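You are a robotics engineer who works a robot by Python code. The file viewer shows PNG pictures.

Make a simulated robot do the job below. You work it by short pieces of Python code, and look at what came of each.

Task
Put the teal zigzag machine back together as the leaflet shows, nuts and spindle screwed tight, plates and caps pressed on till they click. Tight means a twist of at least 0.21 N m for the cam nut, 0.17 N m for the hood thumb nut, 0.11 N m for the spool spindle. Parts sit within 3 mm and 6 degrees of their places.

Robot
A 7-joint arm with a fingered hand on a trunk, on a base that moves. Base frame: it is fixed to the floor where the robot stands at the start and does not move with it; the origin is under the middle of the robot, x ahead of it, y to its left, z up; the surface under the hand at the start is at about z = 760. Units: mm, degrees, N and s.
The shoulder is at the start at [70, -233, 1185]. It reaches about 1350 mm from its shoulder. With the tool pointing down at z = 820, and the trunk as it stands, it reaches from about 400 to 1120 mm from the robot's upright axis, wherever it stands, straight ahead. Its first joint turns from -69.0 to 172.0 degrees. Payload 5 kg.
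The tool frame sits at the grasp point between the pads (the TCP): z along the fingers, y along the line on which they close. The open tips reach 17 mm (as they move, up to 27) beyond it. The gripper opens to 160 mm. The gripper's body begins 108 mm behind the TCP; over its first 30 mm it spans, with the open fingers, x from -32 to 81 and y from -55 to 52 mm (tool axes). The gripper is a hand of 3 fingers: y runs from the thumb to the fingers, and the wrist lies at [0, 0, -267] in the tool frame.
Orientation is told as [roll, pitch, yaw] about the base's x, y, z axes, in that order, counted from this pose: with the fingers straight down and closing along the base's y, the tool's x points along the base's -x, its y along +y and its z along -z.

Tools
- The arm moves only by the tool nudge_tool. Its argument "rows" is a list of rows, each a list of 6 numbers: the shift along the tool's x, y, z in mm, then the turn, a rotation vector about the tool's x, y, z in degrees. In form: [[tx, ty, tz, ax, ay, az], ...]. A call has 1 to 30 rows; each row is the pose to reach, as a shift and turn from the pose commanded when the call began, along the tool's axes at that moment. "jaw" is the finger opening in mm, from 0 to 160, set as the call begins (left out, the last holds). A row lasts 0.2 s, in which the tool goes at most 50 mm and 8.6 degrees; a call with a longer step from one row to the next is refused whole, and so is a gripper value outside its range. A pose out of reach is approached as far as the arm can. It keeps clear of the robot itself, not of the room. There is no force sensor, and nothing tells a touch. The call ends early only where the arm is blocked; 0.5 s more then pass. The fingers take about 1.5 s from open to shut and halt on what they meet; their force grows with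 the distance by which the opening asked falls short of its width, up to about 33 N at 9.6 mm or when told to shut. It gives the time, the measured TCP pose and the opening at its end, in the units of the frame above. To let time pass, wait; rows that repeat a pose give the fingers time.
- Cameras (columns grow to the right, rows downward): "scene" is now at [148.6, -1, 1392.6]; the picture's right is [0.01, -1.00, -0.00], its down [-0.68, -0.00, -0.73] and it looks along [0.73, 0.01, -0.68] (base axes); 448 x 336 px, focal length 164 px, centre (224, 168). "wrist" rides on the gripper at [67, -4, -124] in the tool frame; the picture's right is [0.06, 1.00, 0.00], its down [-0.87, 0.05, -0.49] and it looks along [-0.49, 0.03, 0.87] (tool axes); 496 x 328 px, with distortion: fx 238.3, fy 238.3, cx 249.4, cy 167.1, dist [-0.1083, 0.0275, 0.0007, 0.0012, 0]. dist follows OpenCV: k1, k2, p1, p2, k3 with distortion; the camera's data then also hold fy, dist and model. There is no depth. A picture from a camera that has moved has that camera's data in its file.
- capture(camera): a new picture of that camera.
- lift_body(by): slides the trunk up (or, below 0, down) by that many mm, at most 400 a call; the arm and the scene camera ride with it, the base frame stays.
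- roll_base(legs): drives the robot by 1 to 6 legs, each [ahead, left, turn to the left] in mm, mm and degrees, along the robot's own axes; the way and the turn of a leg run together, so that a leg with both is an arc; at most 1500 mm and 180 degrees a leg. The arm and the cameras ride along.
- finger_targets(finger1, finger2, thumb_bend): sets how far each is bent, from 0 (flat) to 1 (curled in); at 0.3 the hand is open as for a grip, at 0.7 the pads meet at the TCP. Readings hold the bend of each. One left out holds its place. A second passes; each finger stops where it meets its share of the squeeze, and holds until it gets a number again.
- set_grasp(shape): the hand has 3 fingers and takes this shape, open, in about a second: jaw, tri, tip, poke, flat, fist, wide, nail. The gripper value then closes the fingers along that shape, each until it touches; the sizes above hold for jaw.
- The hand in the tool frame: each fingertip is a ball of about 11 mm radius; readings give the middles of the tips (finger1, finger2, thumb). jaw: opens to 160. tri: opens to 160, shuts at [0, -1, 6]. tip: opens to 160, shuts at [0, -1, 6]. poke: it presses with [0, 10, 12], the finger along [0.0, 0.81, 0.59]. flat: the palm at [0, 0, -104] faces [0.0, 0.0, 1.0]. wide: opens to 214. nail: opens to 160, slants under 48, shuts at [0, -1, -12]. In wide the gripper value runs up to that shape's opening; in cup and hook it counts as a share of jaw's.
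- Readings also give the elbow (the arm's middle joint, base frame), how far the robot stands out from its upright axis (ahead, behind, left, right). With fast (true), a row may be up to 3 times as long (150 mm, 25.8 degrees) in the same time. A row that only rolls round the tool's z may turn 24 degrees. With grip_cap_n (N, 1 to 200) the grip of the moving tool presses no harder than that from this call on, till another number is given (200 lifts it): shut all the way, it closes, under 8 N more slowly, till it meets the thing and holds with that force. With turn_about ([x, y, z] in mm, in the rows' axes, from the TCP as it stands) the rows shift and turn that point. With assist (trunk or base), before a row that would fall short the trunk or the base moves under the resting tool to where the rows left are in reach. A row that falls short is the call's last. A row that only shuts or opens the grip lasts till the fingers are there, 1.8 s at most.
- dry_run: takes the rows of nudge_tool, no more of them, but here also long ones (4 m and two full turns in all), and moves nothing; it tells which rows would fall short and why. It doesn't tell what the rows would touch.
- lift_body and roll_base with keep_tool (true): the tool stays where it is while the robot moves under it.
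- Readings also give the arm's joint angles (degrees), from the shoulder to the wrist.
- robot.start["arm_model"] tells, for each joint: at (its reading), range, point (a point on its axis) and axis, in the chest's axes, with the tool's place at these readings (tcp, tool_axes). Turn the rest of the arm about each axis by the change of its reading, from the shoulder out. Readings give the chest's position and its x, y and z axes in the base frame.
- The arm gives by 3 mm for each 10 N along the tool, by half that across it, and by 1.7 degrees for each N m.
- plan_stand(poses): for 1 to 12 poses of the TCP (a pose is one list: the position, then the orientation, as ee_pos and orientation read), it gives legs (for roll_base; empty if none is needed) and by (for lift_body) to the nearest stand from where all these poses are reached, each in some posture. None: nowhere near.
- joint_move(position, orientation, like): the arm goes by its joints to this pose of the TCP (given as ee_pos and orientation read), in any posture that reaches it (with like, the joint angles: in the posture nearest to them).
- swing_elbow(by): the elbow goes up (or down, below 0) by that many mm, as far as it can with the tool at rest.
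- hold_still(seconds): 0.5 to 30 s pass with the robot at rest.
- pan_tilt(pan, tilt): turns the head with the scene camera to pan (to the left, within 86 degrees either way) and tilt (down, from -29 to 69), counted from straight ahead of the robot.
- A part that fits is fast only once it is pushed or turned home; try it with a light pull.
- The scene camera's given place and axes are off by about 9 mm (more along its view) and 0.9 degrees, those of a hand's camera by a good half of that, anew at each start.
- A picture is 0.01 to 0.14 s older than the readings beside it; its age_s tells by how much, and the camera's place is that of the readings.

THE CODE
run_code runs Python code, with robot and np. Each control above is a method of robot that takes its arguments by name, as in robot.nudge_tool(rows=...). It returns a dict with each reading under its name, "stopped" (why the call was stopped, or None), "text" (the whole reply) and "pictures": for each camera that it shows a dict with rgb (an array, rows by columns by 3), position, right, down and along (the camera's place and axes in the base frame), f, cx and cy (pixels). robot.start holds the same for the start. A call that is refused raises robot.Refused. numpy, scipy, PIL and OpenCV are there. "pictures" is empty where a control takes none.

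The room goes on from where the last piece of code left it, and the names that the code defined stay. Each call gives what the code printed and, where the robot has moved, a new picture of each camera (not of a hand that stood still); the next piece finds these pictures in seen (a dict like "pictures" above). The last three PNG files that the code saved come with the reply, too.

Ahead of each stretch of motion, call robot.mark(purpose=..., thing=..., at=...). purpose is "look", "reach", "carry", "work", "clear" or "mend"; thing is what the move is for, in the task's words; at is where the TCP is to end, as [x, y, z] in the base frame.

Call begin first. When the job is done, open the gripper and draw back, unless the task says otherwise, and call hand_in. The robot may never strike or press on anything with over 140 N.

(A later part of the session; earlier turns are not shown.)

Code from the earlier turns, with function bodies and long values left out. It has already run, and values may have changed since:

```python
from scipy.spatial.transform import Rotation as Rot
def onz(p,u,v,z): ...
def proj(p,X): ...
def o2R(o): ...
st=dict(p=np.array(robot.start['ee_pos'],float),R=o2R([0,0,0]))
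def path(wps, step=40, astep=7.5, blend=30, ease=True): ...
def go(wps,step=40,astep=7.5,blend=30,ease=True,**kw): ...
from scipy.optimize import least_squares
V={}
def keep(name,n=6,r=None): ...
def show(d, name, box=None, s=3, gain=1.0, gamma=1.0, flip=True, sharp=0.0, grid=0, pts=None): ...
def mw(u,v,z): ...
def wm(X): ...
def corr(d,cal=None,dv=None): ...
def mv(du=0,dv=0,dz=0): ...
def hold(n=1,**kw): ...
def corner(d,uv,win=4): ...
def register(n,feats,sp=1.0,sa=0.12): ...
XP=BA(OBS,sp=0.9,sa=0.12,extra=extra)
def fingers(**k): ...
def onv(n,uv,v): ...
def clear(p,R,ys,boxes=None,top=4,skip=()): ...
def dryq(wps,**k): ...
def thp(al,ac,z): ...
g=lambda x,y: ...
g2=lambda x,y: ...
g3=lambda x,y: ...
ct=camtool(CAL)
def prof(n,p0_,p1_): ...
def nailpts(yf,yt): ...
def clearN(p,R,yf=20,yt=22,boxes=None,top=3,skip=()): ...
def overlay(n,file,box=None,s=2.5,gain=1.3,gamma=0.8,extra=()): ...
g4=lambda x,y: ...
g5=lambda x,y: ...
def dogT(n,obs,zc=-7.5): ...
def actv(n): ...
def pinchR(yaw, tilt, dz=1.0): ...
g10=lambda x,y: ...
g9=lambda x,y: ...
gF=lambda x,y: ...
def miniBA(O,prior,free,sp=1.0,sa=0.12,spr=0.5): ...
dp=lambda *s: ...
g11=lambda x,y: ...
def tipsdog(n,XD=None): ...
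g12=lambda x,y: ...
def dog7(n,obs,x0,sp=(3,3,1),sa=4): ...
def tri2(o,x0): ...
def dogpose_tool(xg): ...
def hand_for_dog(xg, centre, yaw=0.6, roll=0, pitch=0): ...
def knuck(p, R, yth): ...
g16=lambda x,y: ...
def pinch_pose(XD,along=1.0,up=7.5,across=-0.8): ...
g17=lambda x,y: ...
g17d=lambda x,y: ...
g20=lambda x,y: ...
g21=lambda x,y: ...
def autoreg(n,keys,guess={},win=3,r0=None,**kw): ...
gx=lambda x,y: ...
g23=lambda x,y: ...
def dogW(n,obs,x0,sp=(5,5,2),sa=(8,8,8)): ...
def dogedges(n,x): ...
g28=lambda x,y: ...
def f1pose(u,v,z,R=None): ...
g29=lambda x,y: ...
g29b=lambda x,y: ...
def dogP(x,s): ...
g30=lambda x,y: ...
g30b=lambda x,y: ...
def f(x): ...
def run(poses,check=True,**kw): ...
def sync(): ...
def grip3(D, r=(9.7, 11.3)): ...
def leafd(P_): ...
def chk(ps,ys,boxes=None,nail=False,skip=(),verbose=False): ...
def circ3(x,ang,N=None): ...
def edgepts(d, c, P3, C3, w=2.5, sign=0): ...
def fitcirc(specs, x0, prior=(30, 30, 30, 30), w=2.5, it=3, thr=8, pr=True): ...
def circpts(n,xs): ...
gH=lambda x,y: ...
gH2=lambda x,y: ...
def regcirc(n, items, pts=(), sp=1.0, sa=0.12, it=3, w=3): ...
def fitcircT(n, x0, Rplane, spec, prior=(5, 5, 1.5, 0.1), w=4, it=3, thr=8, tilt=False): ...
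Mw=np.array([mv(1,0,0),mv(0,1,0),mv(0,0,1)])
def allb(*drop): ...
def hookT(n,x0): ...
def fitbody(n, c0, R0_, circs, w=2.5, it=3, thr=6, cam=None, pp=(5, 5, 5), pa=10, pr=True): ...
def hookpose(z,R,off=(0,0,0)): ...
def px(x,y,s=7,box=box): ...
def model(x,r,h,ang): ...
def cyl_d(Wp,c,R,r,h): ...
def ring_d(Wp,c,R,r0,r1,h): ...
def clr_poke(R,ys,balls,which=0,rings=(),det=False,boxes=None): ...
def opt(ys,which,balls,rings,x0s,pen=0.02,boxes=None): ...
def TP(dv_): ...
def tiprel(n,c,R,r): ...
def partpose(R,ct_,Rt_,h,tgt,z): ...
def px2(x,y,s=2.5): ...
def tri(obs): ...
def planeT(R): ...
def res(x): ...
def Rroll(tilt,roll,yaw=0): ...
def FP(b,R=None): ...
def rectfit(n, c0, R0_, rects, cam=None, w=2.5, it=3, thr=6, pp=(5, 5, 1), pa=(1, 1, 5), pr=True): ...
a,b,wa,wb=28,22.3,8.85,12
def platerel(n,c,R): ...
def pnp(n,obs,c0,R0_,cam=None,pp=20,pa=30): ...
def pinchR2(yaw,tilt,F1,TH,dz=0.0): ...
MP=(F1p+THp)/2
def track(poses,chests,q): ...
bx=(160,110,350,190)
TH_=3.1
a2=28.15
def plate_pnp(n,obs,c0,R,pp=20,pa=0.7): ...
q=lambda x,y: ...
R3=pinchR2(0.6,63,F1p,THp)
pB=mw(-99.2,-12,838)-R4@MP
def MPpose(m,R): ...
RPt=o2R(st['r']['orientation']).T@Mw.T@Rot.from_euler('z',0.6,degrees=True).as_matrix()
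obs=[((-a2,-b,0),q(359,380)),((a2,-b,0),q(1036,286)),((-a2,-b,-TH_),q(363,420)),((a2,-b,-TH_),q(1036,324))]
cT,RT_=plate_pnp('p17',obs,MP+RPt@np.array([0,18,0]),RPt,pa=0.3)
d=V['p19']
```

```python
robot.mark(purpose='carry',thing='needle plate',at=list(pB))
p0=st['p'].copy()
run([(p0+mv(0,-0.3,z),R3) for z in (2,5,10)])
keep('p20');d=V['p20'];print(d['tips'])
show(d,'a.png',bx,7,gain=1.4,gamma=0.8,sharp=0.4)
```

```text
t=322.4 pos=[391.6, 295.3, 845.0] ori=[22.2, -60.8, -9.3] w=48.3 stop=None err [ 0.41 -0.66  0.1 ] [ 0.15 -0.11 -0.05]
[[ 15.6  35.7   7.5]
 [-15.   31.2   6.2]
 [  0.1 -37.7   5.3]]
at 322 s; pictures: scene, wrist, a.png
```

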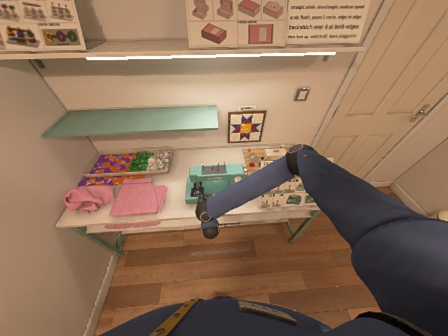

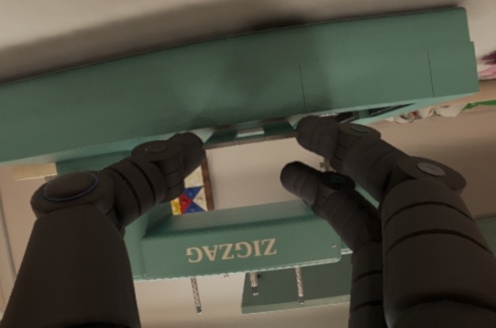

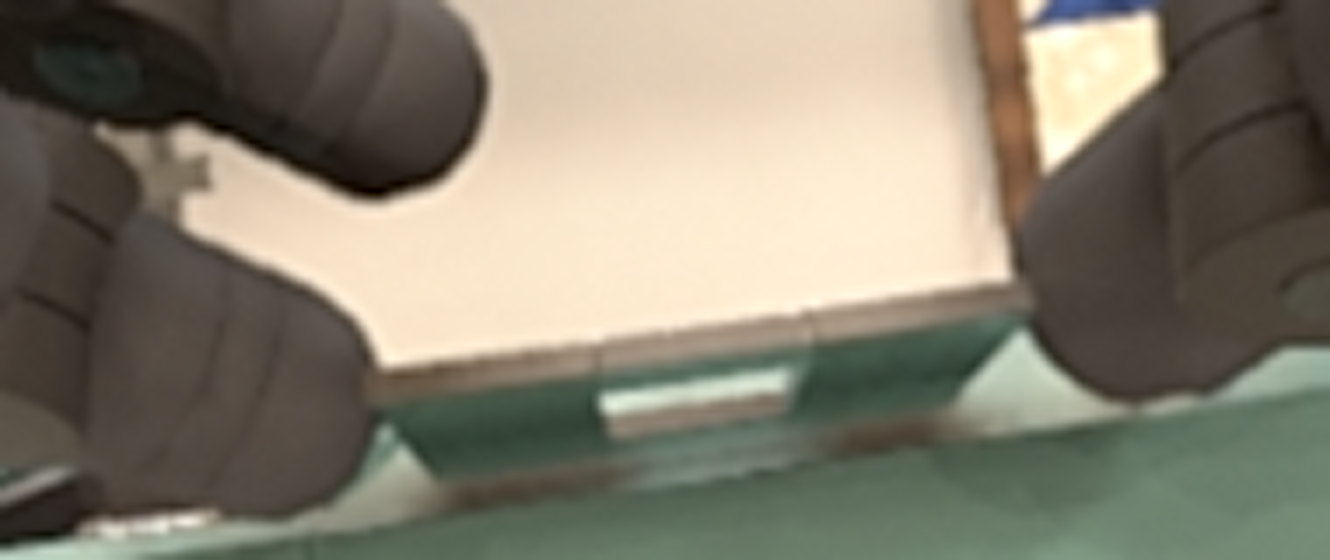

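```python
F1p=np.array([15.1,36.0,6.5]);THp=np.array([0,-37.5,5.0]);MP=(F1p+THp)/2
hc=wm(st['p']+R3@MP);hm=wm(np.array(st['r']['ee_pos'])+o2R(st['r']['orientation'])@MP);print('hinge cmd',hc.round(1),'meas',hm.round(1))
def HP(u,v,zth,tilt,dz,off=np.zeros(3)):
    # hinge middle at (u,v); thumb ball at height zth, first finger dz higher
    R=pinchR2(0.6,tilt,F1p,THp,-dz);return (mw(u,v,zth+dz/2)+off-R@MP,R)
route=[(-22,-88,837.5,57,2),(-35,-52,837.3,55,5),(-94,-48,837,55,5),(-94.5,-22,837,55,5),(-95,-17,837,55,0),(-98.3,-13.4,836.6,55,0)]
for r_ in route:
    p,R=HP(*r_);print(r_,clear(p,R,(36,64,-37.5),boxes=allb(),top=5))
ps=path([HP(*r_) for r_ in route[1:]],step=8,blend=5)
chk(ps[6:],(36,64,-37.5),boxes=allb())
print(dryq([HP(*r_) for r_ in route]),st['r']['bend'])
```

```text
hinge cmd [ -18.8 -118.9  835.6] meas [ -18.1 -118.6  835.7]
(-22, -88, 837.5, 57, 2) [(3.4, 'bedR', 'th0'), (7.7, 'bedF', 'f10'), (10.0, 'ledF', 'f10'), (10.0, 'ledR', 'f10'), (23.9, 'hookin', 'f10')]
(-35, -52, 837.3, 55, 5) [(-2.4, 'head', 'f20'), (3.2, 'bedR', 'th0'), (8.5, 'arm', 'f21'), (15.0, 'ledR', 'f10'), (18.4, 'hookin', 'f10')]
(-94, -48, 837, 55, 5) [(2.9, 'bedR', 'th0'), (5.3, 'ledR', 'th0'), (8.5, 'head', 'f20'), (12.3, 'bedL', 'f10'), (12.9, 'ledL', 'f10')]
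(-94.5, -22, 837, 55, 5) [(2.9, 'bedNR', 'th0'), (2.9, 'bedR', 'th0'), (5.3, 'ledR', 'th0'), (9.0, 'head', 'f20'), (10.2, 'bedNL', 'f10')]
(-95, -17, 837, 55, 0) [(2.9, 'bedNR', 'th0'), (2.9, 'bedR', 'th0'), (5.1, 'bedNL', 'f10'), (5.7, 'ledR', 'th0'), (7.3, 'bedL', 'f10')]
(-98.3, -13.4, 836.6, 55, 0) [(2.5, 'bedNR', 'th0'), (3.1, 'bedR', 'th0'), (4.7, 'bedNL', 'f10'), (5.6, 'bedL', 'f10'), (6.4, 'ledR', 'th0')]
16 rows [(-3.9, 'head', 'f20', 7), (2.5, 'bedNR', 'th0', 15), (2.8, 'bedR', 'th0', 0), (4.7, 'bedNL', 'f10', 15), (5.2, 'ledR', 'th0', 13), (5.6, 'bedL', 'f10', 15), (7.8, 'ledNR', 'th0', 15)]
ok [0.57, 0.6, 0.57]
at 322 s; pictures: scene, wrist
```

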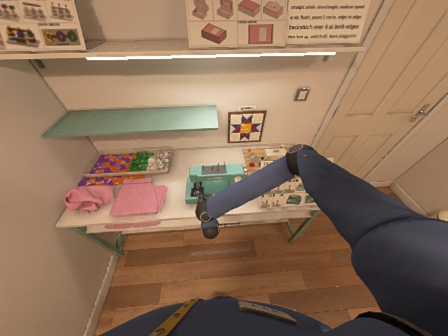

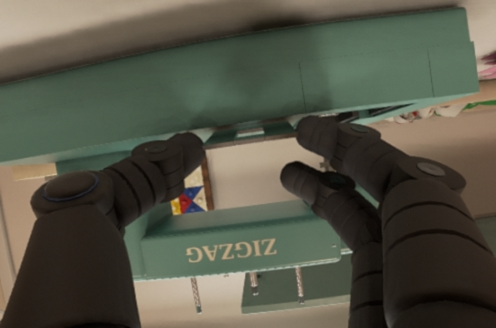

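```python
OFF=mv(0,1.0,0.5)
ps=path([HP(-19,-119,838,62,0.5,OFF),HP(-24,-88,838,56,2,OFF)],step=9,astep=4,blend=3)
run(ps)
keep('p21');d=V['p21'];print(d['tips'],st['r']['bend'])
show(d,'a.png',(130,90,420,210),4.6,gain=1.4,gamma=0.8,sharp=0.4)
```

```text
t=324.0 pos=[421.5, 308.6, 848.7] ori=[19.9, -53.7, -7.0] w=47.8 stop=None err [-0.5  -0.25 -0.24] [-0.1  -0.21 -0.02]
[[ 15.6  35.7   7.5]
 [-15.   31.2   6.2]
 [  0.4 -40.1   4.8]] [0.57, 0.6, 0.57]
at 324 s; pictures: scene, wrist, a.png
```

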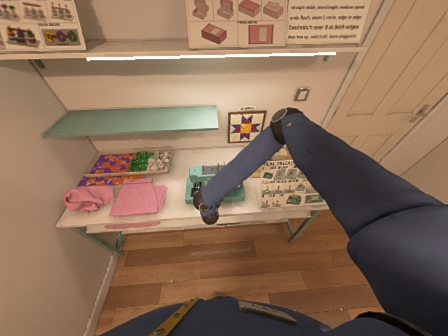

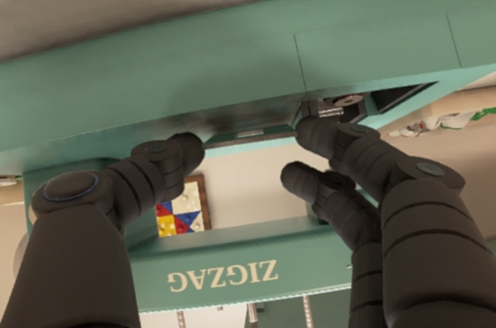

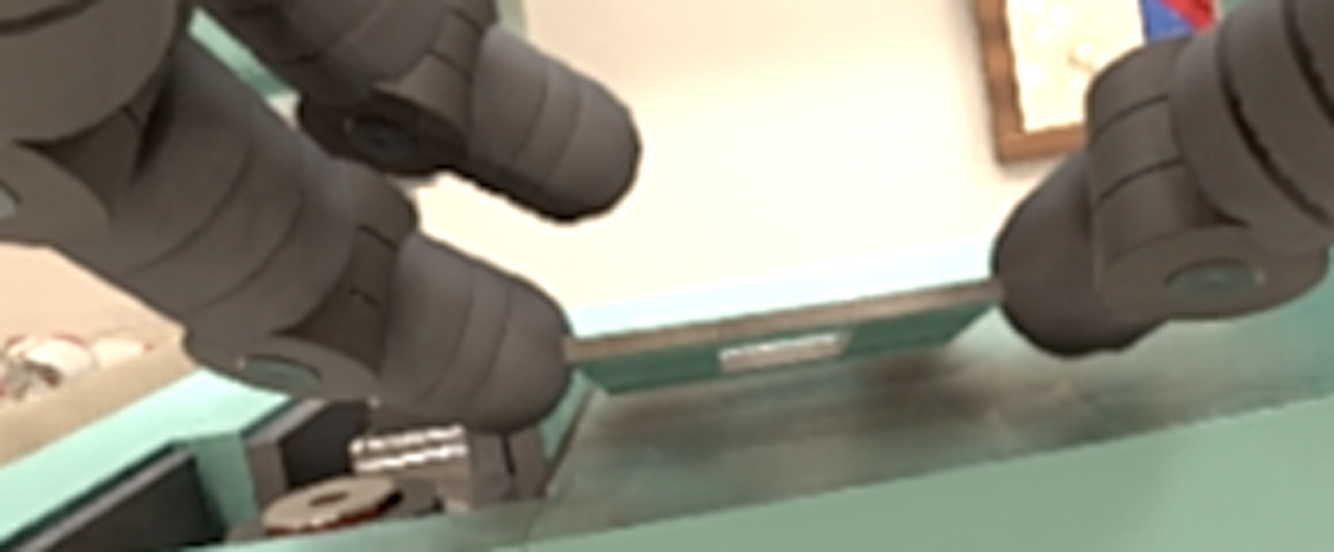

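```python
bx=(130,90,420,210);q=lambda x,y:px(x,y,4.6,bx)
Rm_=o2R(st['r']['orientation']);RPt=Rm_.T@Mw.T@Rot.from_euler('xyz',[-19,1.5,0.6],degrees=True).as_matrix()
obs=[((-a2,-b,0),q(563,343)),((a2,-b,0),q(993,283)),((-a2,-b,-TH_),q(568,363)),((a2,-b,-TH_),q(998,300)),((-a2,b,-TH_),q(607,394)),((a2,b,-TH_),q(946,342))]
cT,RT_=plate_pnp('p21',obs,MP+RPt@np.array([0,20,0]),RPt,pa=3)
for t in d['tips']: print((RT_.T@(t-cT)).round(2))
print(Rot.from_matrix(Mw@Rm_@RT_).as_euler('xyz',degrees=True).round(1))
fingers(finger2=0.38)
keep('p22');d=V['p22']
show(d,'a.png',bx,4.6,gain=1.4,gamma=0.8,sharp=0.4)
```

```text
p21 [-1.67  1.41  4.22  0.12 -0.36  0.43] res [-0.1  0.2 -0.1  1.1  0.4 -0.6 -0.1 -0.3 -0.8  0.2  0.9 -0.2]
[-36.41 -23.42  -1.36]
[-25.64 -17.04  26.95]
[ 40.92 -25.28  -1.75]
[-18.9   1.3   1.1]
t=324.9 pos=[421.4, 308.8, 848.7] ori=[19.9, -53.7, -7.0] w=61.0 stop=None [0.57, 0.39, 0.57] [[15.6, 35.7, 7.5], [-14.9, 72.8, 5.9], [0.4, -40.1, 4.8]]
at 325 s; pictures: scene, wrist, a.png
```

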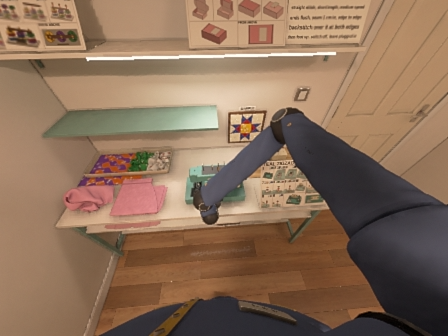

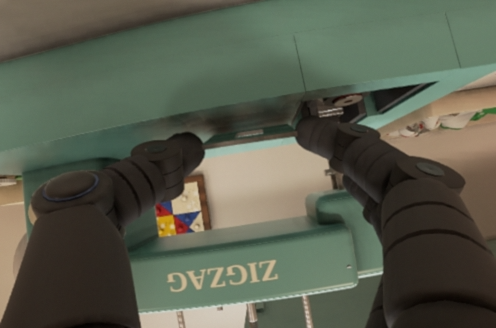

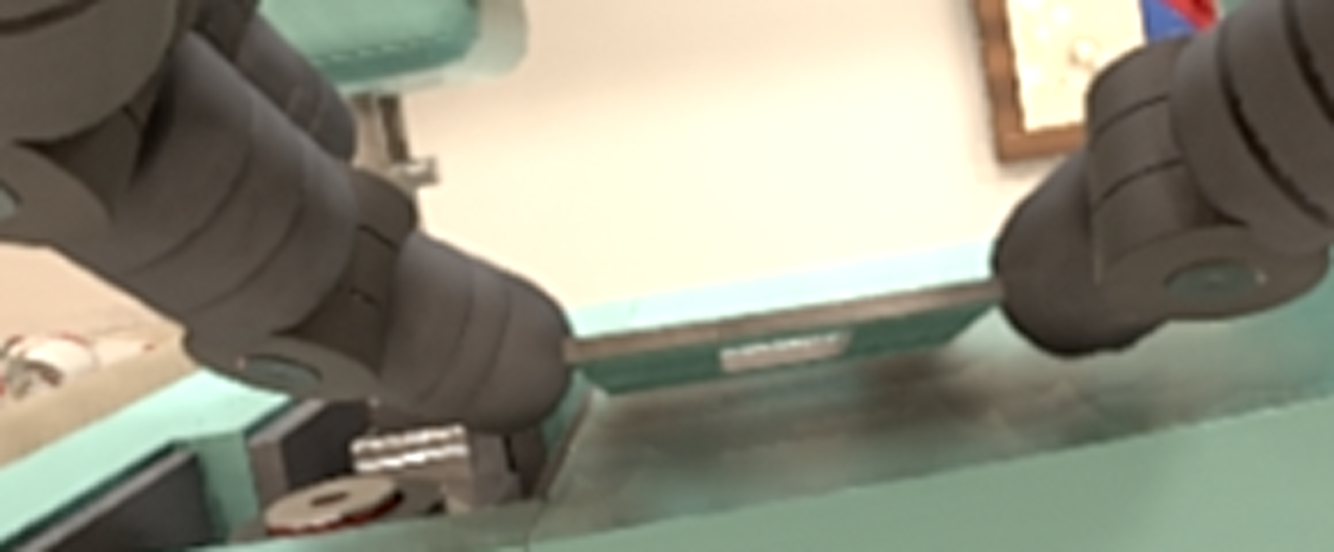

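```python
UND=[(-22,-b,22,-b,0,1),(-22,-b,22,-b,-TH_,0),(-a2,-8,-a2,b-2,-TH_,1),(a2,-8,a2,b-2,-TH_,1),(-a2+2,b,a2-2,b,-TH_,1)]
def edgefit(n,c0,R0_,segs,cam=None,w=2.0,it=3,thr=5,pp=(5,5,5),pa=(5,5,5),pr=True):
    # segs: (P0,P1) in body axes; strongest edge near each projected segment
    d=V[n];cam=cam or ct;x=np.zeros(6)
    def P(y,s,t):
        R=R0_@Rot.from_rotvec(y[3:],degrees=True).as_matrix();return c0+R0_@y[:3]+(np.array(s[0])+np.outer(t,np.array(s[1])-np.array(s[0])))@R.T
    for k in range(it):
        D=[]
        for s in segs:
            uv=proj(cam,P(x,s,np.array([0,1.])));t=np.linspace(0,1,max(4,int(np.linalg.norm(uv[1]-uv[0])/2)))
            e,nn,m=edgepts(d,cam,P(x,s,t),c0+R0_@x[:3]+50,w if k==0 else min(w,1.2),0);ok=m>thr;D.append((s,t[ok],e[ok],nn[ok]))
        so=least_squares(lambda y:np.r_[np.concatenate([((proj(cam,P(y,s,t))-e)*nn).sum(1)/0.3 for s,t,e,nn in D if len(t)]),y[:3]/np.array(pp),y[3:]/np.array(pa)],x,loss='soft_l1');x=so.x
    R=R0_@Rot.from_rotvec(x[3:],degrees=True).as_matrix();c=c0+R0_@x[:3]
    if pr: print(n,'d',x.round(2),'n',[len(q[1]) for q in D],'res',[round(float(np.mean(((proj(cam,P(x,s,t))-e)*nn).sum(1))),2) if len(t) else None for s,t,e,nn in D])
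    return c,R,np.vstack([proj(cam,P(x,s,np.linspace(0,1,12))) for s in segs])
UN=[((-22,-b,0),(22,-b,0)),((-22,-b,-TH_),(22,-b,-TH_)),((-a2,-8,-TH_),(-a2,b-2,-TH_)),((a2,-8,-TH_),(a2,b-2,-TH_)),((-a2+2,b,-TH_),(a2-2,b,-TH_)),((-7,-wb,-TH_),(7,-wb,-TH_)),((-7,wb,-TH_),(7,wb,-TH_))]
c2,R2_,pts=edgefit('p22',cT-RT_@np.array([0,2,0]),RT_,UN)
for t in d['tips']: print((R2_.T@(t-c2)).round(2))
print(Rot.from_matrix(Mw@Rm_@R2_).as_euler('xyz',degrees=True).round(1))
show(d,'a.png',(190,110,310,160),11,gain=1.6,gamma=0.8,sharp=0.4,pts=pts)
show(V['p20'],'b.png',(190,110,310,160),11,gain=1.6,gamma=0.8,sharp=0.4)
```

```text
p22 d [ 0.27  0.95 -0.09 -0.66 -0.15  1.02] n [37, 27, 4, 4, 21, 11, 9] res [0.19, -0.24, 0.18, 0.39, -0.09, -0.35, 0.06]
[-37.07 -21.7   -1.43]
[-66.77 -13.8   35.51]
[ 40.21 -24.92  -2.06]
[-19.5   1.5   2.1]
at 325 s; pictures: a.png, b.png
```

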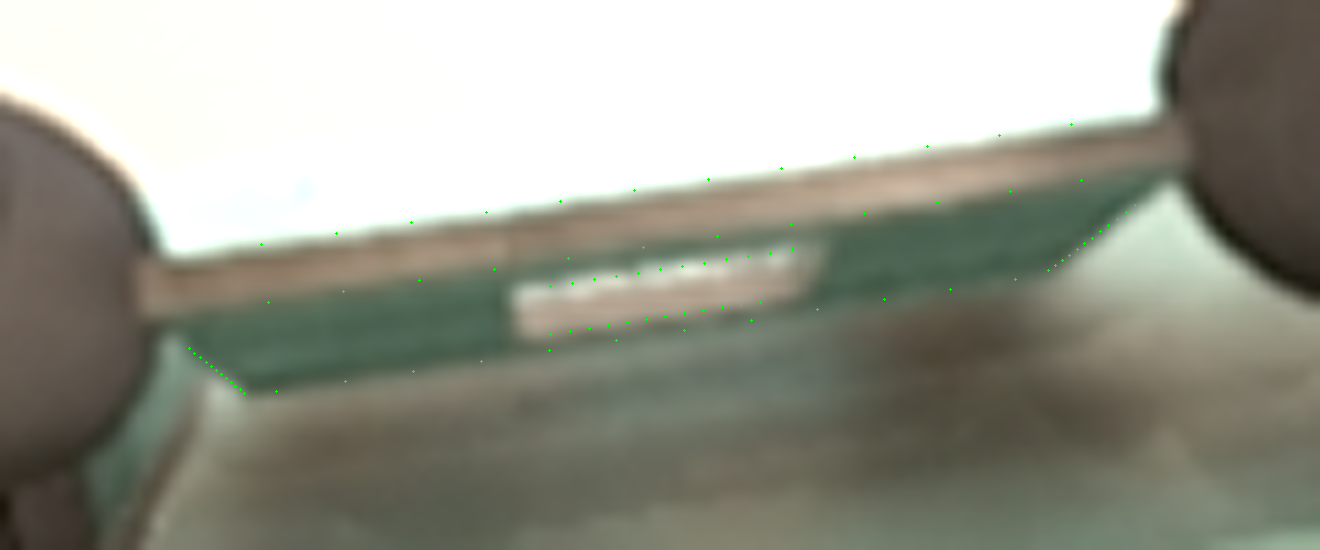

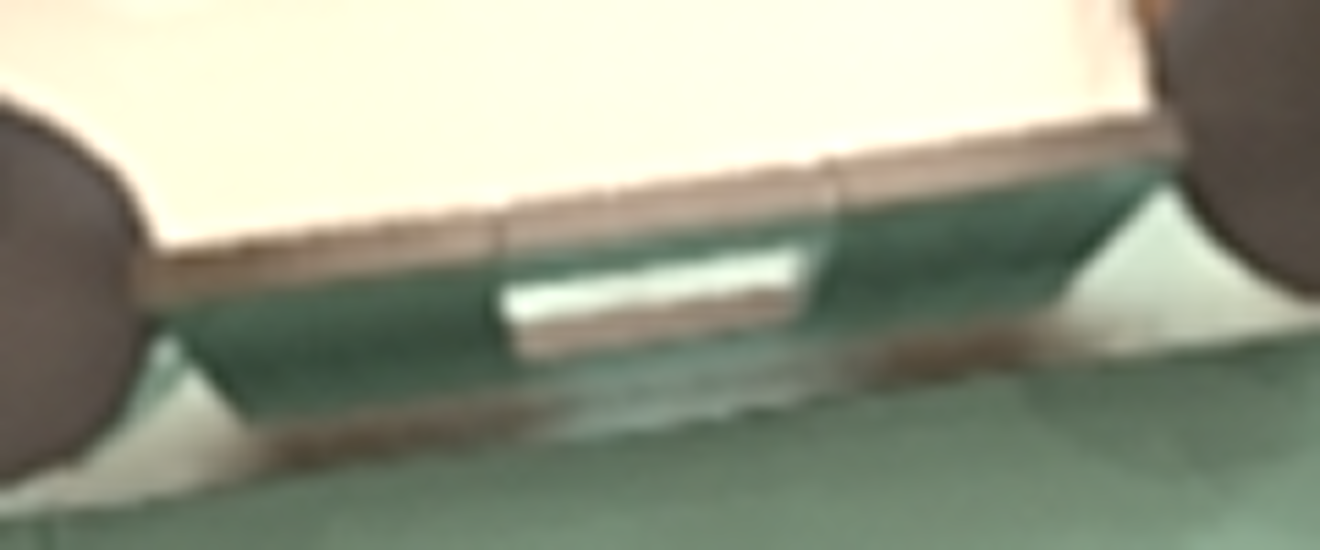

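```python
route=[(-76,-65,837.8,55,5),(-83,-54,837.8,55,5.5),(-92,-43,837.8,55,5.5)]
ps=path([HP(*r_,OFF) for r_ in route],step=11,blend=5)
chk(ps,(36,73,-37.5),boxes=allb())
run(ps)
keep('p23');d=V['p23'];print(d['tips'],st['r']['bend'])
overlay('p23','a.png',(120,70,400,200),4.8,gain=1.5)
```

```text
9 rows [(4.2, 'bedR', 'th0', 8), (4.7, 'head', 'f20', 6), (6.6, 'ledR', 'th0', 8), (9.7, 'bedF', 'f10', 0), (11.3, 'ledF', 'f10', 0), (14.5, 'bedNR', 'th0', 8), (14.8, 'bedL', 'f10', 8)]
t=327.3 pos=[447.7, 385.8, 850.3] ori=[23.3, -51.4, -9.5] w=61.0 stop=None err [-1.41  0.32 -0.13] [-0.01 -0.04  0.12]
[[ 15.6  35.7   7.5]
 [-15.1  73.8   5.7]
 [  0.4 -40.1   4.8]] [0.57, 0.38, 0.57]
at 327 s; pictures: scene, wrist, a.png
```

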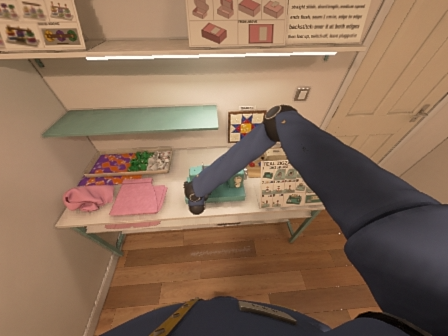

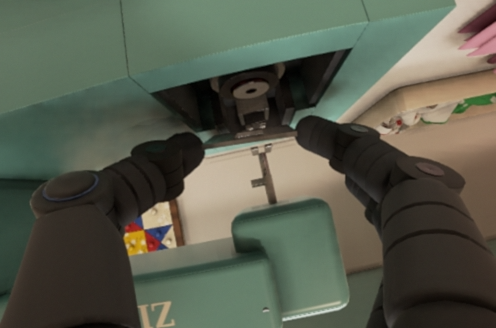

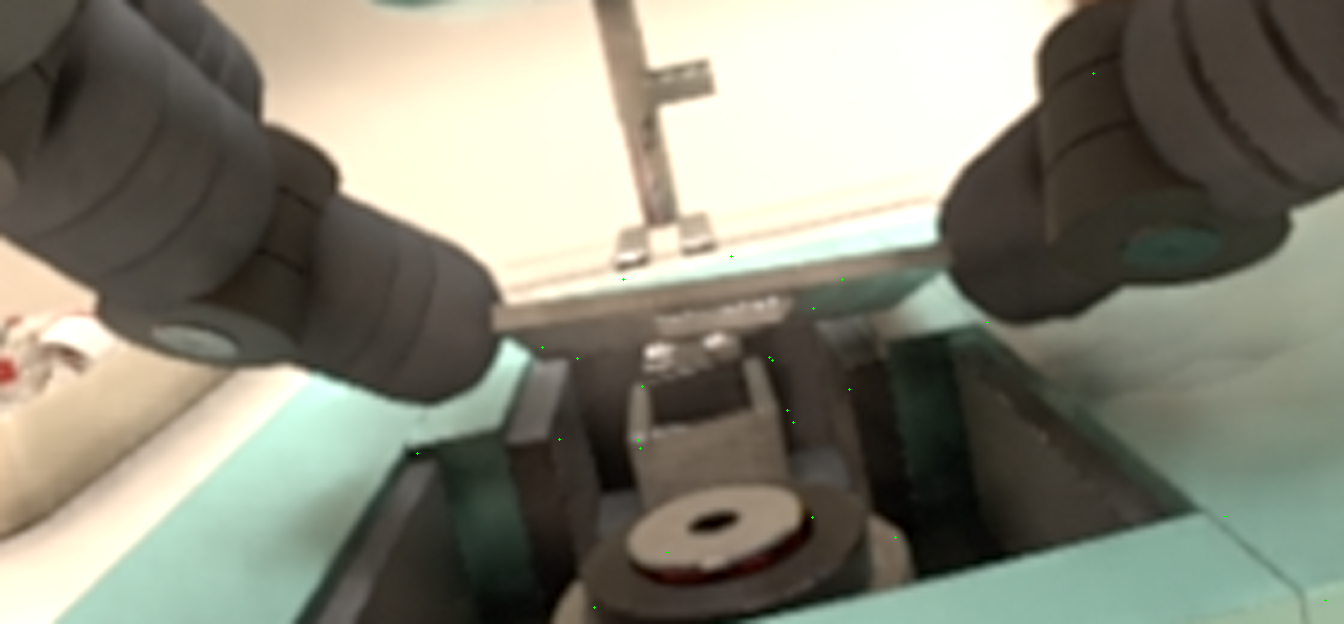

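```python
bx=(120,70,400,200);q=lambda x,y:px(x,y,4.8,bx)
XP['wBL']=mw(-140.9,-20.6,821.9);XP['nFL']=mw(-127.2,-20.4,821.9);XP['nFR']=mw(-70.9,-19.9,821.9)
register('p23',[(XP['wBL'],q(403,447)),(XP['wBR'],q(975,326)),(XP['wFR'],q(1203,510)),(XP['seamR'],q(1302,597)),(XP['wFL'],corner(d,(353,48.5),3)),(XP['nFL'],q(503,427)),(XP['nFR'],q(885,343))],sp=2,sa=0.3)
pa,Ra=actv('p23');print('act',wm(pa).round(2),'cmd',wm(st['p']).round(2),'meas',wm(d['meas'][0]).round(2))
print('hinge',wm(pa+Ra@MP).round(1),[wm(pa+Ra@t).round(1).tolist() for t in (F1p,THp)])
show(d,'a.png',(190,110,320,165),10,gain=2.2,gamma=0.8,sharp=0.4)
```

```text
p23 dv [-0.51 -1.47 -0.99 -0.15 -0.34  0.03] res [-0.3  0.1 -0.3  0.7 -0.4 -0.7  0.2  0.3 -0.1 -0.1  1.  -0.   0.3 -0.1]
act [-89.63 -42.71 850.17] cmd [-90.41 -42.31 850.43] meas [-91.06 -43.6  850.3 ]
hinge [-91.2 -42.3 840.8] [[-128.6, -42.9, 843.4], [-53.8, -41.8, 838.2]]
at 327 s; pictures: a.png
```

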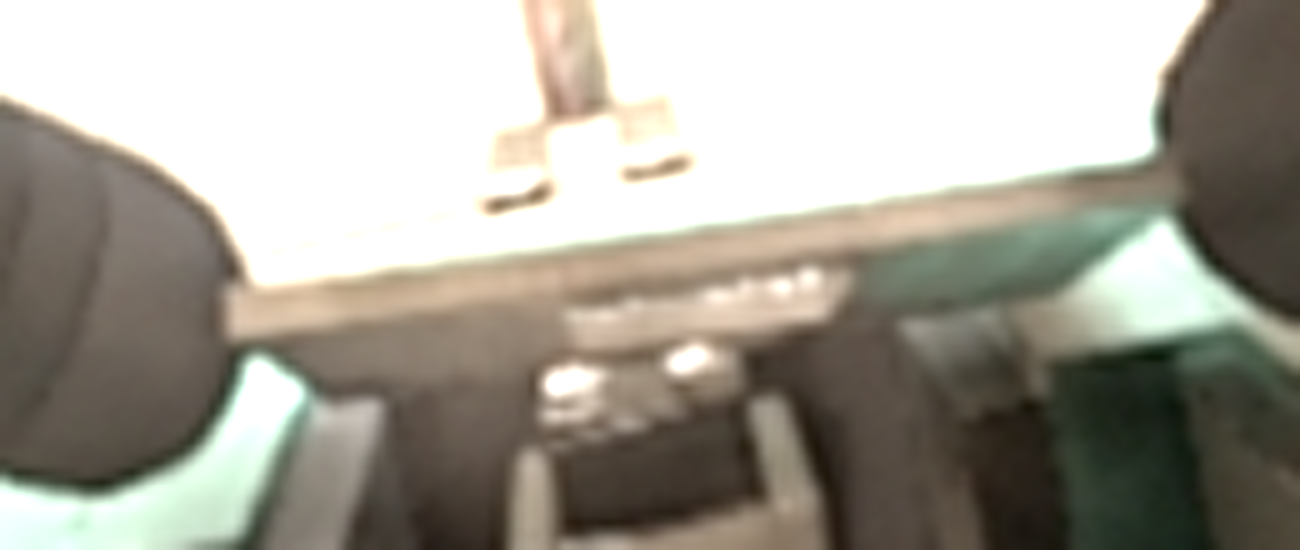

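```python
bx=(190,110,320,165);q=lambda x,y:px(x,y,10,bx);c=corr(d)
print('back right on bed',wm(onz(c,*q(1058,290),821.9)).round(1))
print('foot',onv('p23',q(483,213),-8.3).round(1),onv('p23',q(690,168),-8.1).round(1))
for v_ in (-45,-43):
    print(v_,'front top',onv('p23',q(225,293),v_).round(1),onv('p23',q(1185,160),v_+0.6).round(1),'bottom',onv('p23',q(228,340),v_+1).round(1),onv('p23',q(1185,205),v_+1.6).round(1))
for v_ in (-4,-2,0): print(v_,'back',onv('p23',q(318,402),v_-0.6).round(1),onv('p23',q(1058,290),v_).round(1))
```

```text
back right on bed [-65.8  -0.9 821.9]
foot [-107.    -8.3  838.5] [-91.7  -8.1 838.5]
-45 front top [-119.4  -45.   843.6] [-63.8 -44.4 839.3] bottom [-120.1  -44.   840.7] [-64.1 -43.4 836.5]
-43 front top [-119.8  -43.   843.2] [-63.4 -42.4 838.9] bottom [-120.5  -42.   840.2] [-63.6 -41.4 836. ]
-4 back [-122.4   -4.6  826.4] [-66.3  -4.  822.7]
-2 back [-122.7   -2.6  825.9] [-66.   -2.  822.2]
0 back [-123.    -0.6  825.4] [-65.7   0.  821.7]
at 327 s; pictures: none, as the robot has not moved
```

```python
OFF=mv(0,1.0,0.5)+mv(-0.8,-0.7,-0.2)*0
def HP(u,v,zth,tilt,dz,off=np.zeros(3),yaw=0.6):
    R=pinchR2(yaw,tilt,F1p,THp,-dz);return (mw(u,v,zth+dz/2)+off-R@MP,R)
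ps=path([HP(-93.3,-25,837.6,55,5.0,OFF,0),HP(-93.6,-20,837.4,55,-1.0,OFF,-0.6)],step=6,astep=1.6,blend=3)
chk(ps,(36,73,-37.5),boxes=allb())
run(ps)
keep('p24');d=V['p24'];print(d['tips'],st['r']['bend'])
bx=(120,60,400,190);overlay('p24','a.png',bx,4.8,gain=1.7);show(d,'b.png',(190,100,320,160),10,gain=2.2,gamma=0.8,sharp=0.4)
```

```text
7 rows [(3.8, 'bedNR', 'th0', 5), (3.8, 'bedR', 'th0', 6), (5.0, 'bedNL', 'f10', 6), (6.2, 'ledR', 'th0', 5), (7.7, 'ledNL', 'f10', 6), (7.9, 'bedL', 'f10', 6), (8.0, 'ledL', 'f10', 6)]
t=329.3 pos=[471.3, 393.0, 846.8] ori=[16.2, -53.5, -5.4] w=61.0 stop=None err [ 0.56 -0.5  -0.08] [ 0.19 -0.12 -0.2 ]
[[ 15.6  35.7   7.5]
 [-15.1  73.8   5.7]
 [  0.4 -40.1   4.8]] [0.57, 0.38, 0.57]
at 329 s; pictures: scene, wrist, a.png, b.png
```

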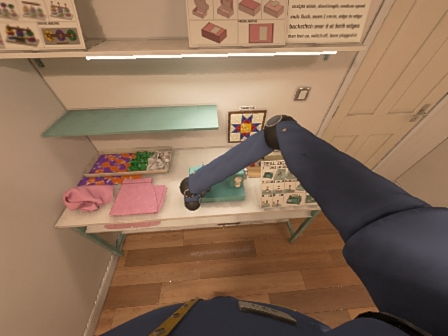

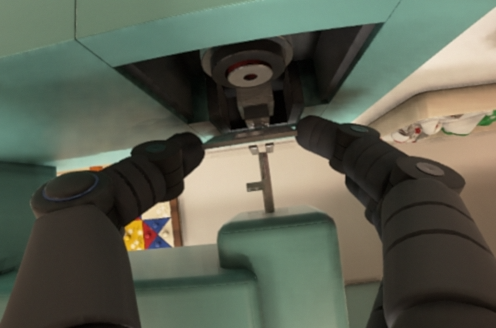

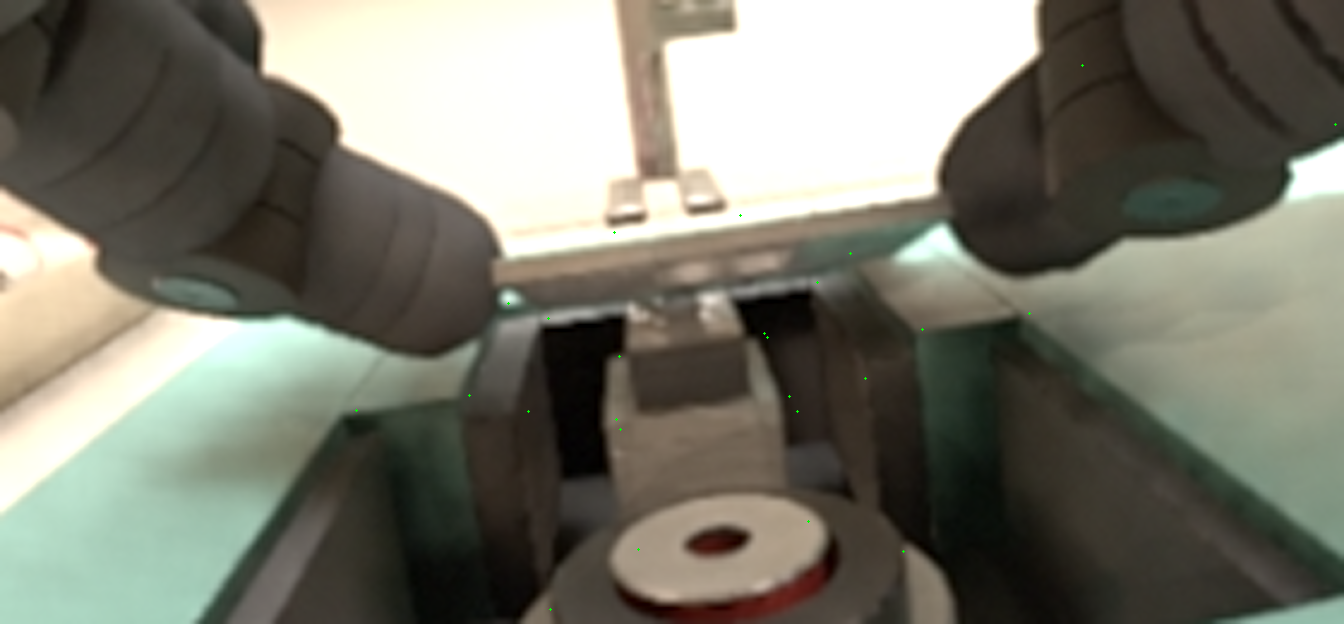

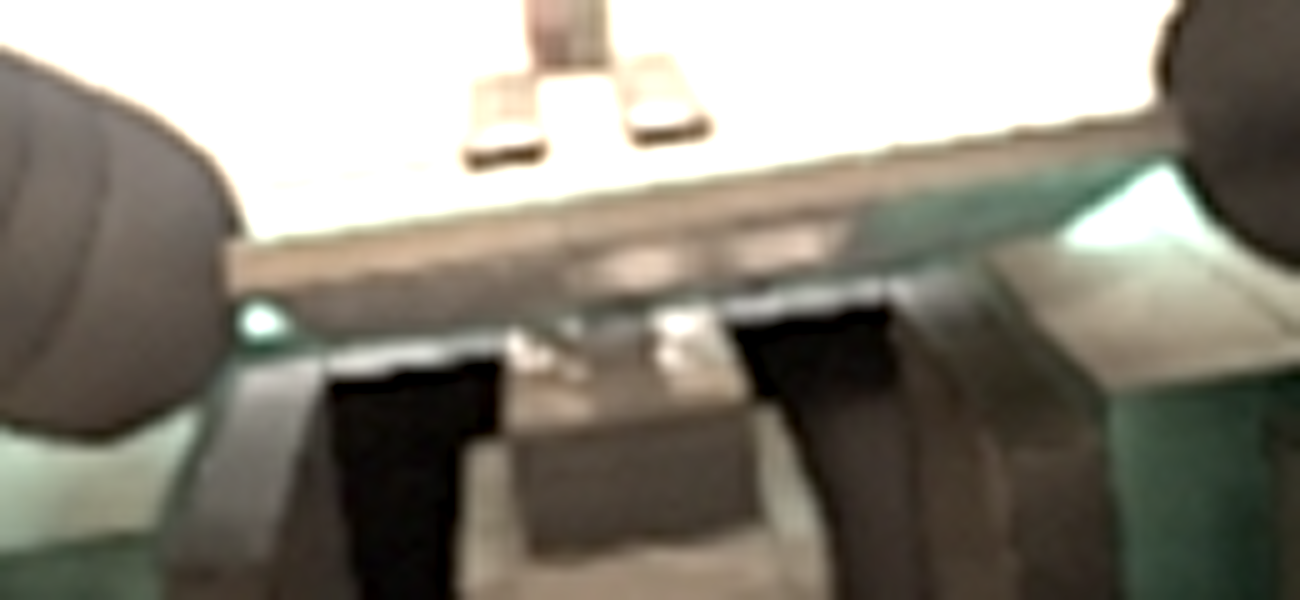

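```python
q=lambda x,y:px(x,y,4.8,bx);b2=(190,100,320,160);q2=lambda x,y:px(x,y,10,b2)
register('p24',[(XP['wBL'],q(345,417)),(XP['wBR'],q(1018,318)),(XP['wFR'],corner(d,(113,67),3)),(XP['wFL'],corner(d,(384,22),3)),(XP['nFL'],q(463,401)),(XP['nFR'],q2(1105,392)),(mw(-120.6,20.1,819.3),q2(330,383)),(mw(-77.8,20.5,819.3),q2(890,308))],sp=2,sa=0.3)
pa,Ra=actv('p24');print('act',wm(pa).round(2),'cmd',wm(st['p']).round(2),'meas',wm(d['meas'][0]).round(2))
print('hinge',wm(pa+Ra@MP).round(1),[wm(pa+Ra@t).round(1).tolist() for t in (F1p,THp)])
hv=wm(pa+Ra@MP)[1]
print('front top',onv('p24',q2(228,243),hv-0.4).round(1),onv('p24',q2(1185,112),hv-0.4).round(1))
for v_ in (hv+41,): print(v_,'back',onv('p24',q2(300,338),v_).round(1),onv('p24',q2(1058,238),v_).round(1))
print('right wall top at back', onv('p24',q2(985,255),hv+41).round(1))
```

```text
p24 dv [ 0.98 -1.65 -0.68  0.18 -0.41  0.2 ] res [ 0.1  0.1 -0.8 -0.2  0.1  0.1 -0.2 -0.   1.2 -0.1  0.  -0.8  0.2  0.3 -0.1  0.7]
act [-91.33 -19.33 847.62] cmd [-92.83 -19.38 846.88] meas [-92.21 -18.95 846.8 ]
hinge [-92.1 -18.8 838.1] [[-129.6, -18.4, 837.7], [-54.6, -19.3, 838.6]]
front top [-120.6  -19.2  838.3] [-64.1 -19.2 838.3]
22.172251887363828 back [-122.5   22.2  822.3] [-64.1  22.2 821.9]
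right wall top at back [-69.9  22.2 821.4]
at 329 s; pictures: none, as the robot has not moved
```

```python
p0=st['p'].copy();Rn=st['R']
run([(p0+mv(*s_),Rn) for s_ in [(-1.8,0.3,-0.4),(-3.6,0.6,-0.8),(-5,0.8,-0.8),(-6,1,-0.8),(-6.9,1,-0.8)]])
keep('p25');d=V['p25'];print(d['tips'])
show(d,'b.png',b2,10,gain=2.2,gamma=0.8,sharp=0.4)
```

```text
t=330.4 pos=[470.7, 400.7, 847.2] ori=[16.2, -53.7, -5.4] w=61.0 stop=None err [0.7  0.27 1.12] [ 0.17 -0.32 -0.2 ]
[[ 15.6  35.7   7.5]
 [-15.1  73.8   5.7]
 [  0.4 -40.1   4.8]]
at 330 s; pictures: scene, wrist, b.png
```

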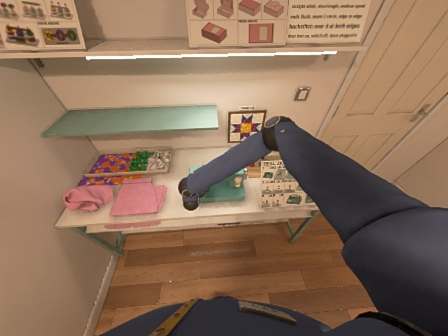

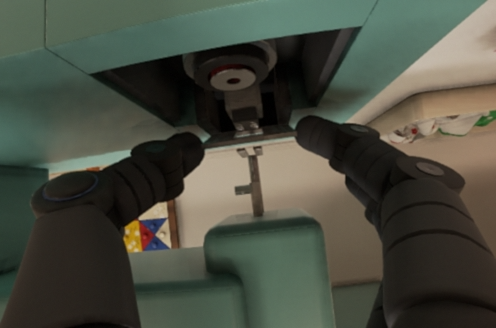

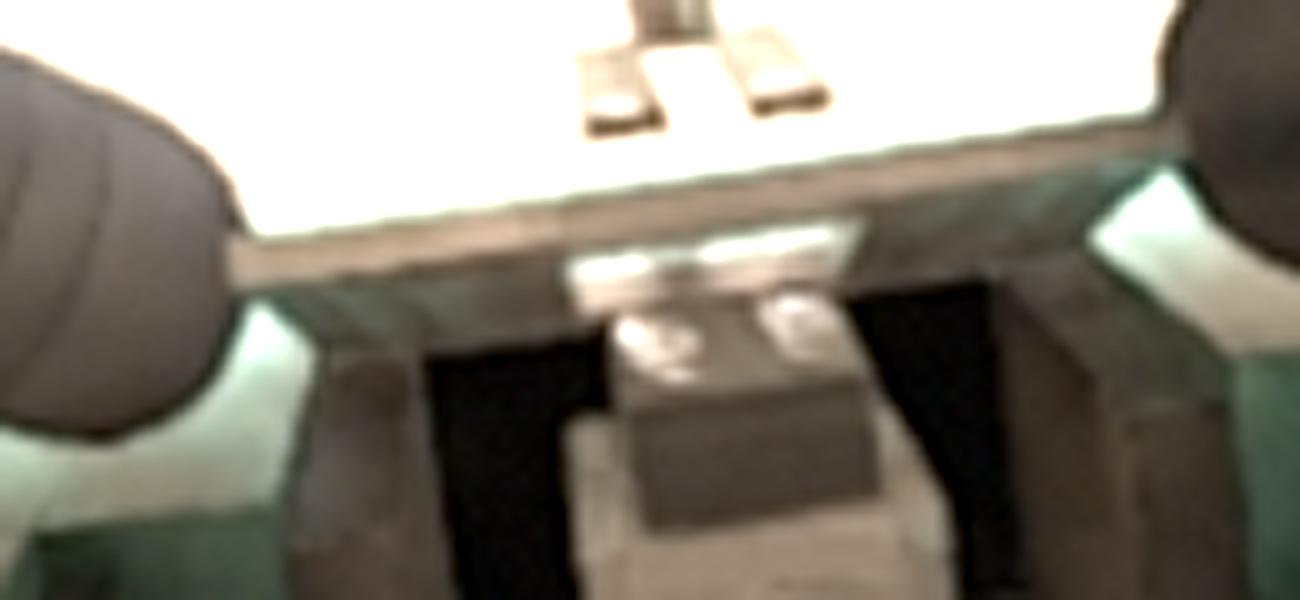

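```python
register('p25',[(XP['wBL'],q2(25,535)),(XP['wFR'],corner(d,(90,74),3)),(XP['wFL'],corner(d,(362,27),3)),(XP['nFL'],q2(283,508)),(XP['nFR'],q2(1232,355)),(mw(-120.6,20.1,819.3),q2(425,362)),(mw(-77.8,20.5,819.3),q2(992,278))],sp=2,sa=0.3)
pa,Ra=actv('p25');print('act',wm(pa).round(2),'cmd',wm(st['p']).round(2),'meas',wm(d['meas'][0]).round(2))
print('hinge',wm(pa+Ra@MP).round(1),[wm(pa+Ra@t).round(1).tolist() for t in (F1p,THp)])
hv=wm(pa+Ra@MP)[1]
print('front top',onv('p25',q2(228,238),hv-0.4).round(1),onv('p25',q2(1187,116),hv-0.4).round(1),'seams',onv('p25',q2(563,205),hv-0.4).round(1))
print('window front-bottom corners',onv('p25',q2(566,262),hv+10.3).round(1),onv('p25',q2(864,222),hv+10.3).round(1))
print('dog front top',onv('p25',q2(632,405),-8.3).round(1),onv('p25',q2(868,378),-8.3).round(1))
c=corr(d);pts=np.vstack([proj(c,XP[k]) for k in ('nBL','nBR','nFL','nFR','wBL','wBR')])
show(d,'b.png',b2,10,gain=3,gamma=0.8,sharp=0.4,pts=pts)
```

```text
p25 dv [ 0.4  -1.15 -0.97  0.09 -0.56  0.1 ] res [-1.3 -0.3 -0.   0.  -0.  -0.   0.6  0.2 -0.1 -1.1  0.   0.6  0.2  0.3]
act [-98.84 -17.88 846.29] cmd [-99.73 -18.38 846.08] meas [-99.82 -17.63 847.2 ]
hinge [-99.6 -17.4 836.8] [[-137.1, -16.9, 836.4], [-62.1, -17.8, 837.2]]
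front top [-128.1  -17.8  837.2] [-71.6 -17.8 836.7] seams [-108.7  -17.8  836.6]
window front-bottom corners [-109.1   -7.1  830.9] [-90.1  -7.1 830.8]
dog front top [-106.1   -8.3  821.5] [-91.2  -8.3 821.1]
at 330 s; pictures: b.png
```

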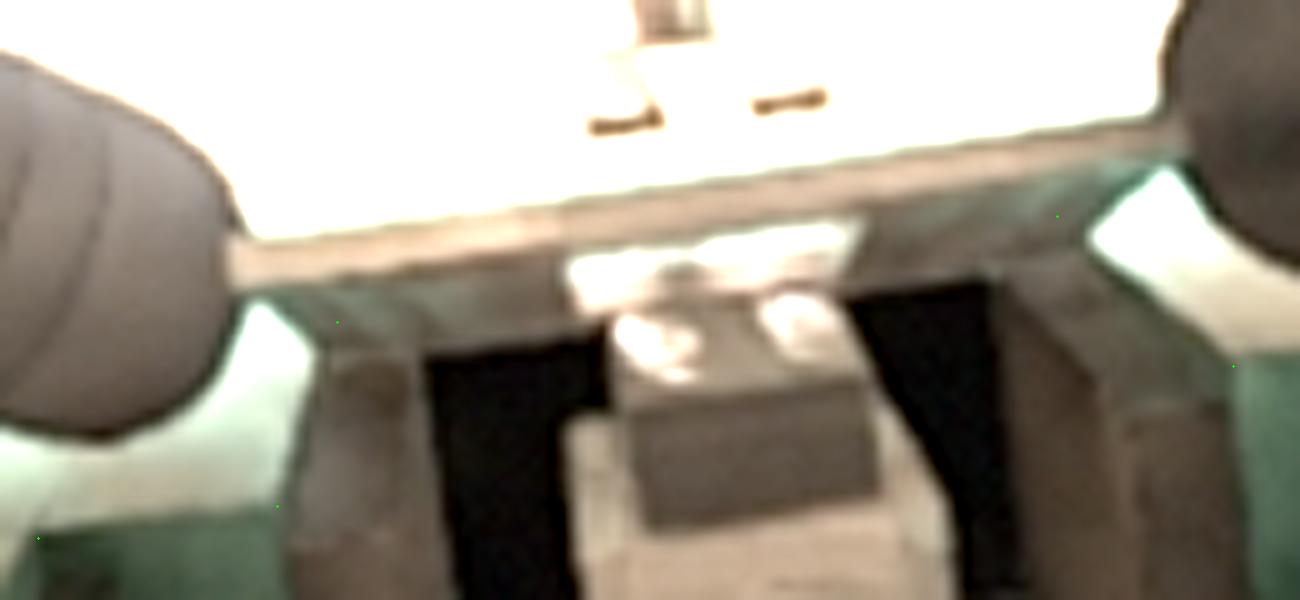

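```python
p0=st['p'].copy()
run([(p0+mv(0.5,1.0,0.2),Rn),(p0+mv(0.8,2.0,0.5),Rn)])
hold(1,jaw=66)
keep('p26');d=V['p26'];print(d['tips'])
show(d,'b.png',(170,70,330,150),8,gain=1.8,gamma=0.8,sharp=0.4)
```

```text
t=331.0 pos=[471.2, 401.7, 847.0] ori=[16.2, -53.7, -5.4] w=61.0 stop=None err [-0.94  1.55  0.42] [ 0.17 -0.32 -0.2 ]
t=331.7 pos=[471.3, 401.6, 847.0] ori=[16.2, -53.7, -5.4] w=61.2 stop=None err [-0.84  1.45  0.42] [ 0.17 -0.32 -0.2 ]
[[ 15.6  35.7   7.5]
 [-15.   54.8   6.7]
 [  0.4 -40.1   4.8]]
at 332 s; pictures: scene, wrist, b.png
```

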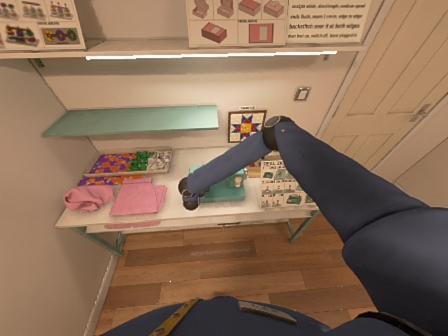

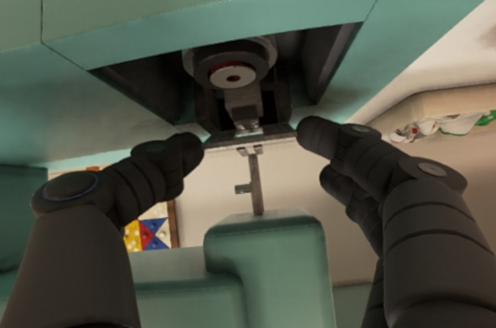

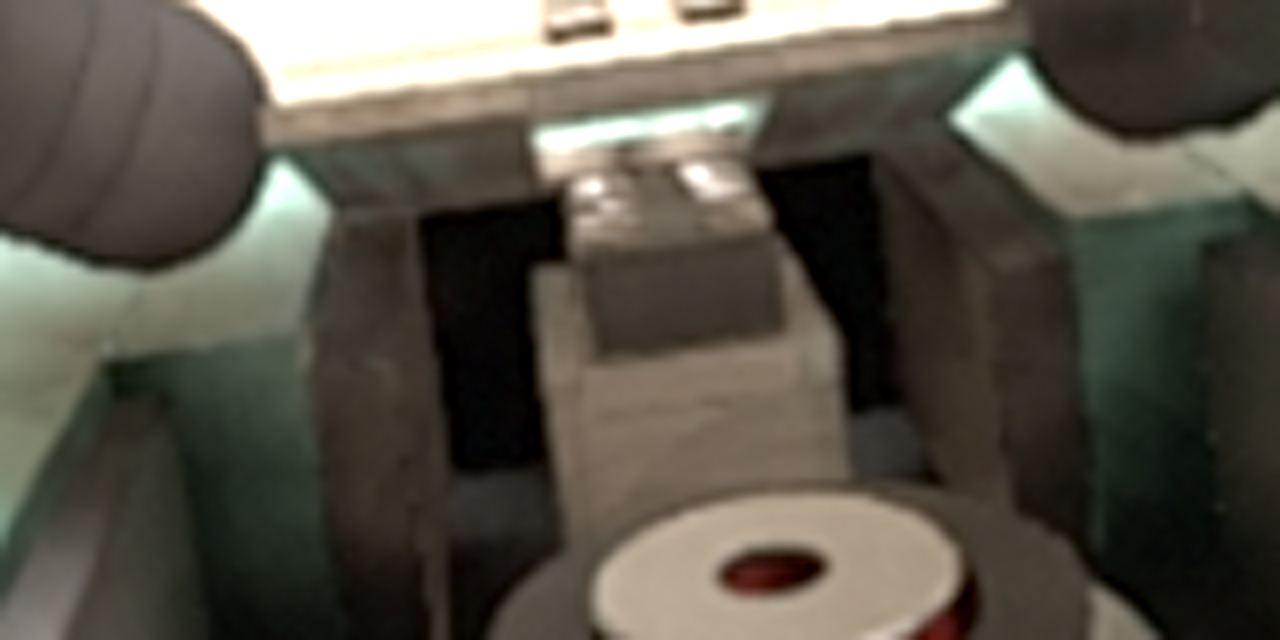

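```python
go([(st['p']+mv(0.7,-0.3,0.3),Rn)])
hold(3,jaw=72)
keep('p27');d=V['p27'];print(d['tips'])
show(d,'b.png',(170,70,330,150),8,gain=1.8,gamma=0.8,sharp=0.4)
```

```text
t=332.4 pos=[471.8, 399.1, 847.4] ori=[16.2, -53.7, -5.4] w=57.9 stop=None err [-0.22 -0.3   0.52] [ 0.17 -0.32 -0.2 ]
t=334.1 pos=[472.1, 399.3, 847.5] ori=[16.2, -53.7, -5.4] w=71.3 stop=None err [ 0.08 -0.1   0.62] [ 0.17 -0.32 -0.2 ]
[[ 14.4  45.7   6.5]
 [-14.7  47.2   6. ]
 [ -0.6 -48.1   4.7]]
at 334 s; pictures: scene, wrist, b.png
```

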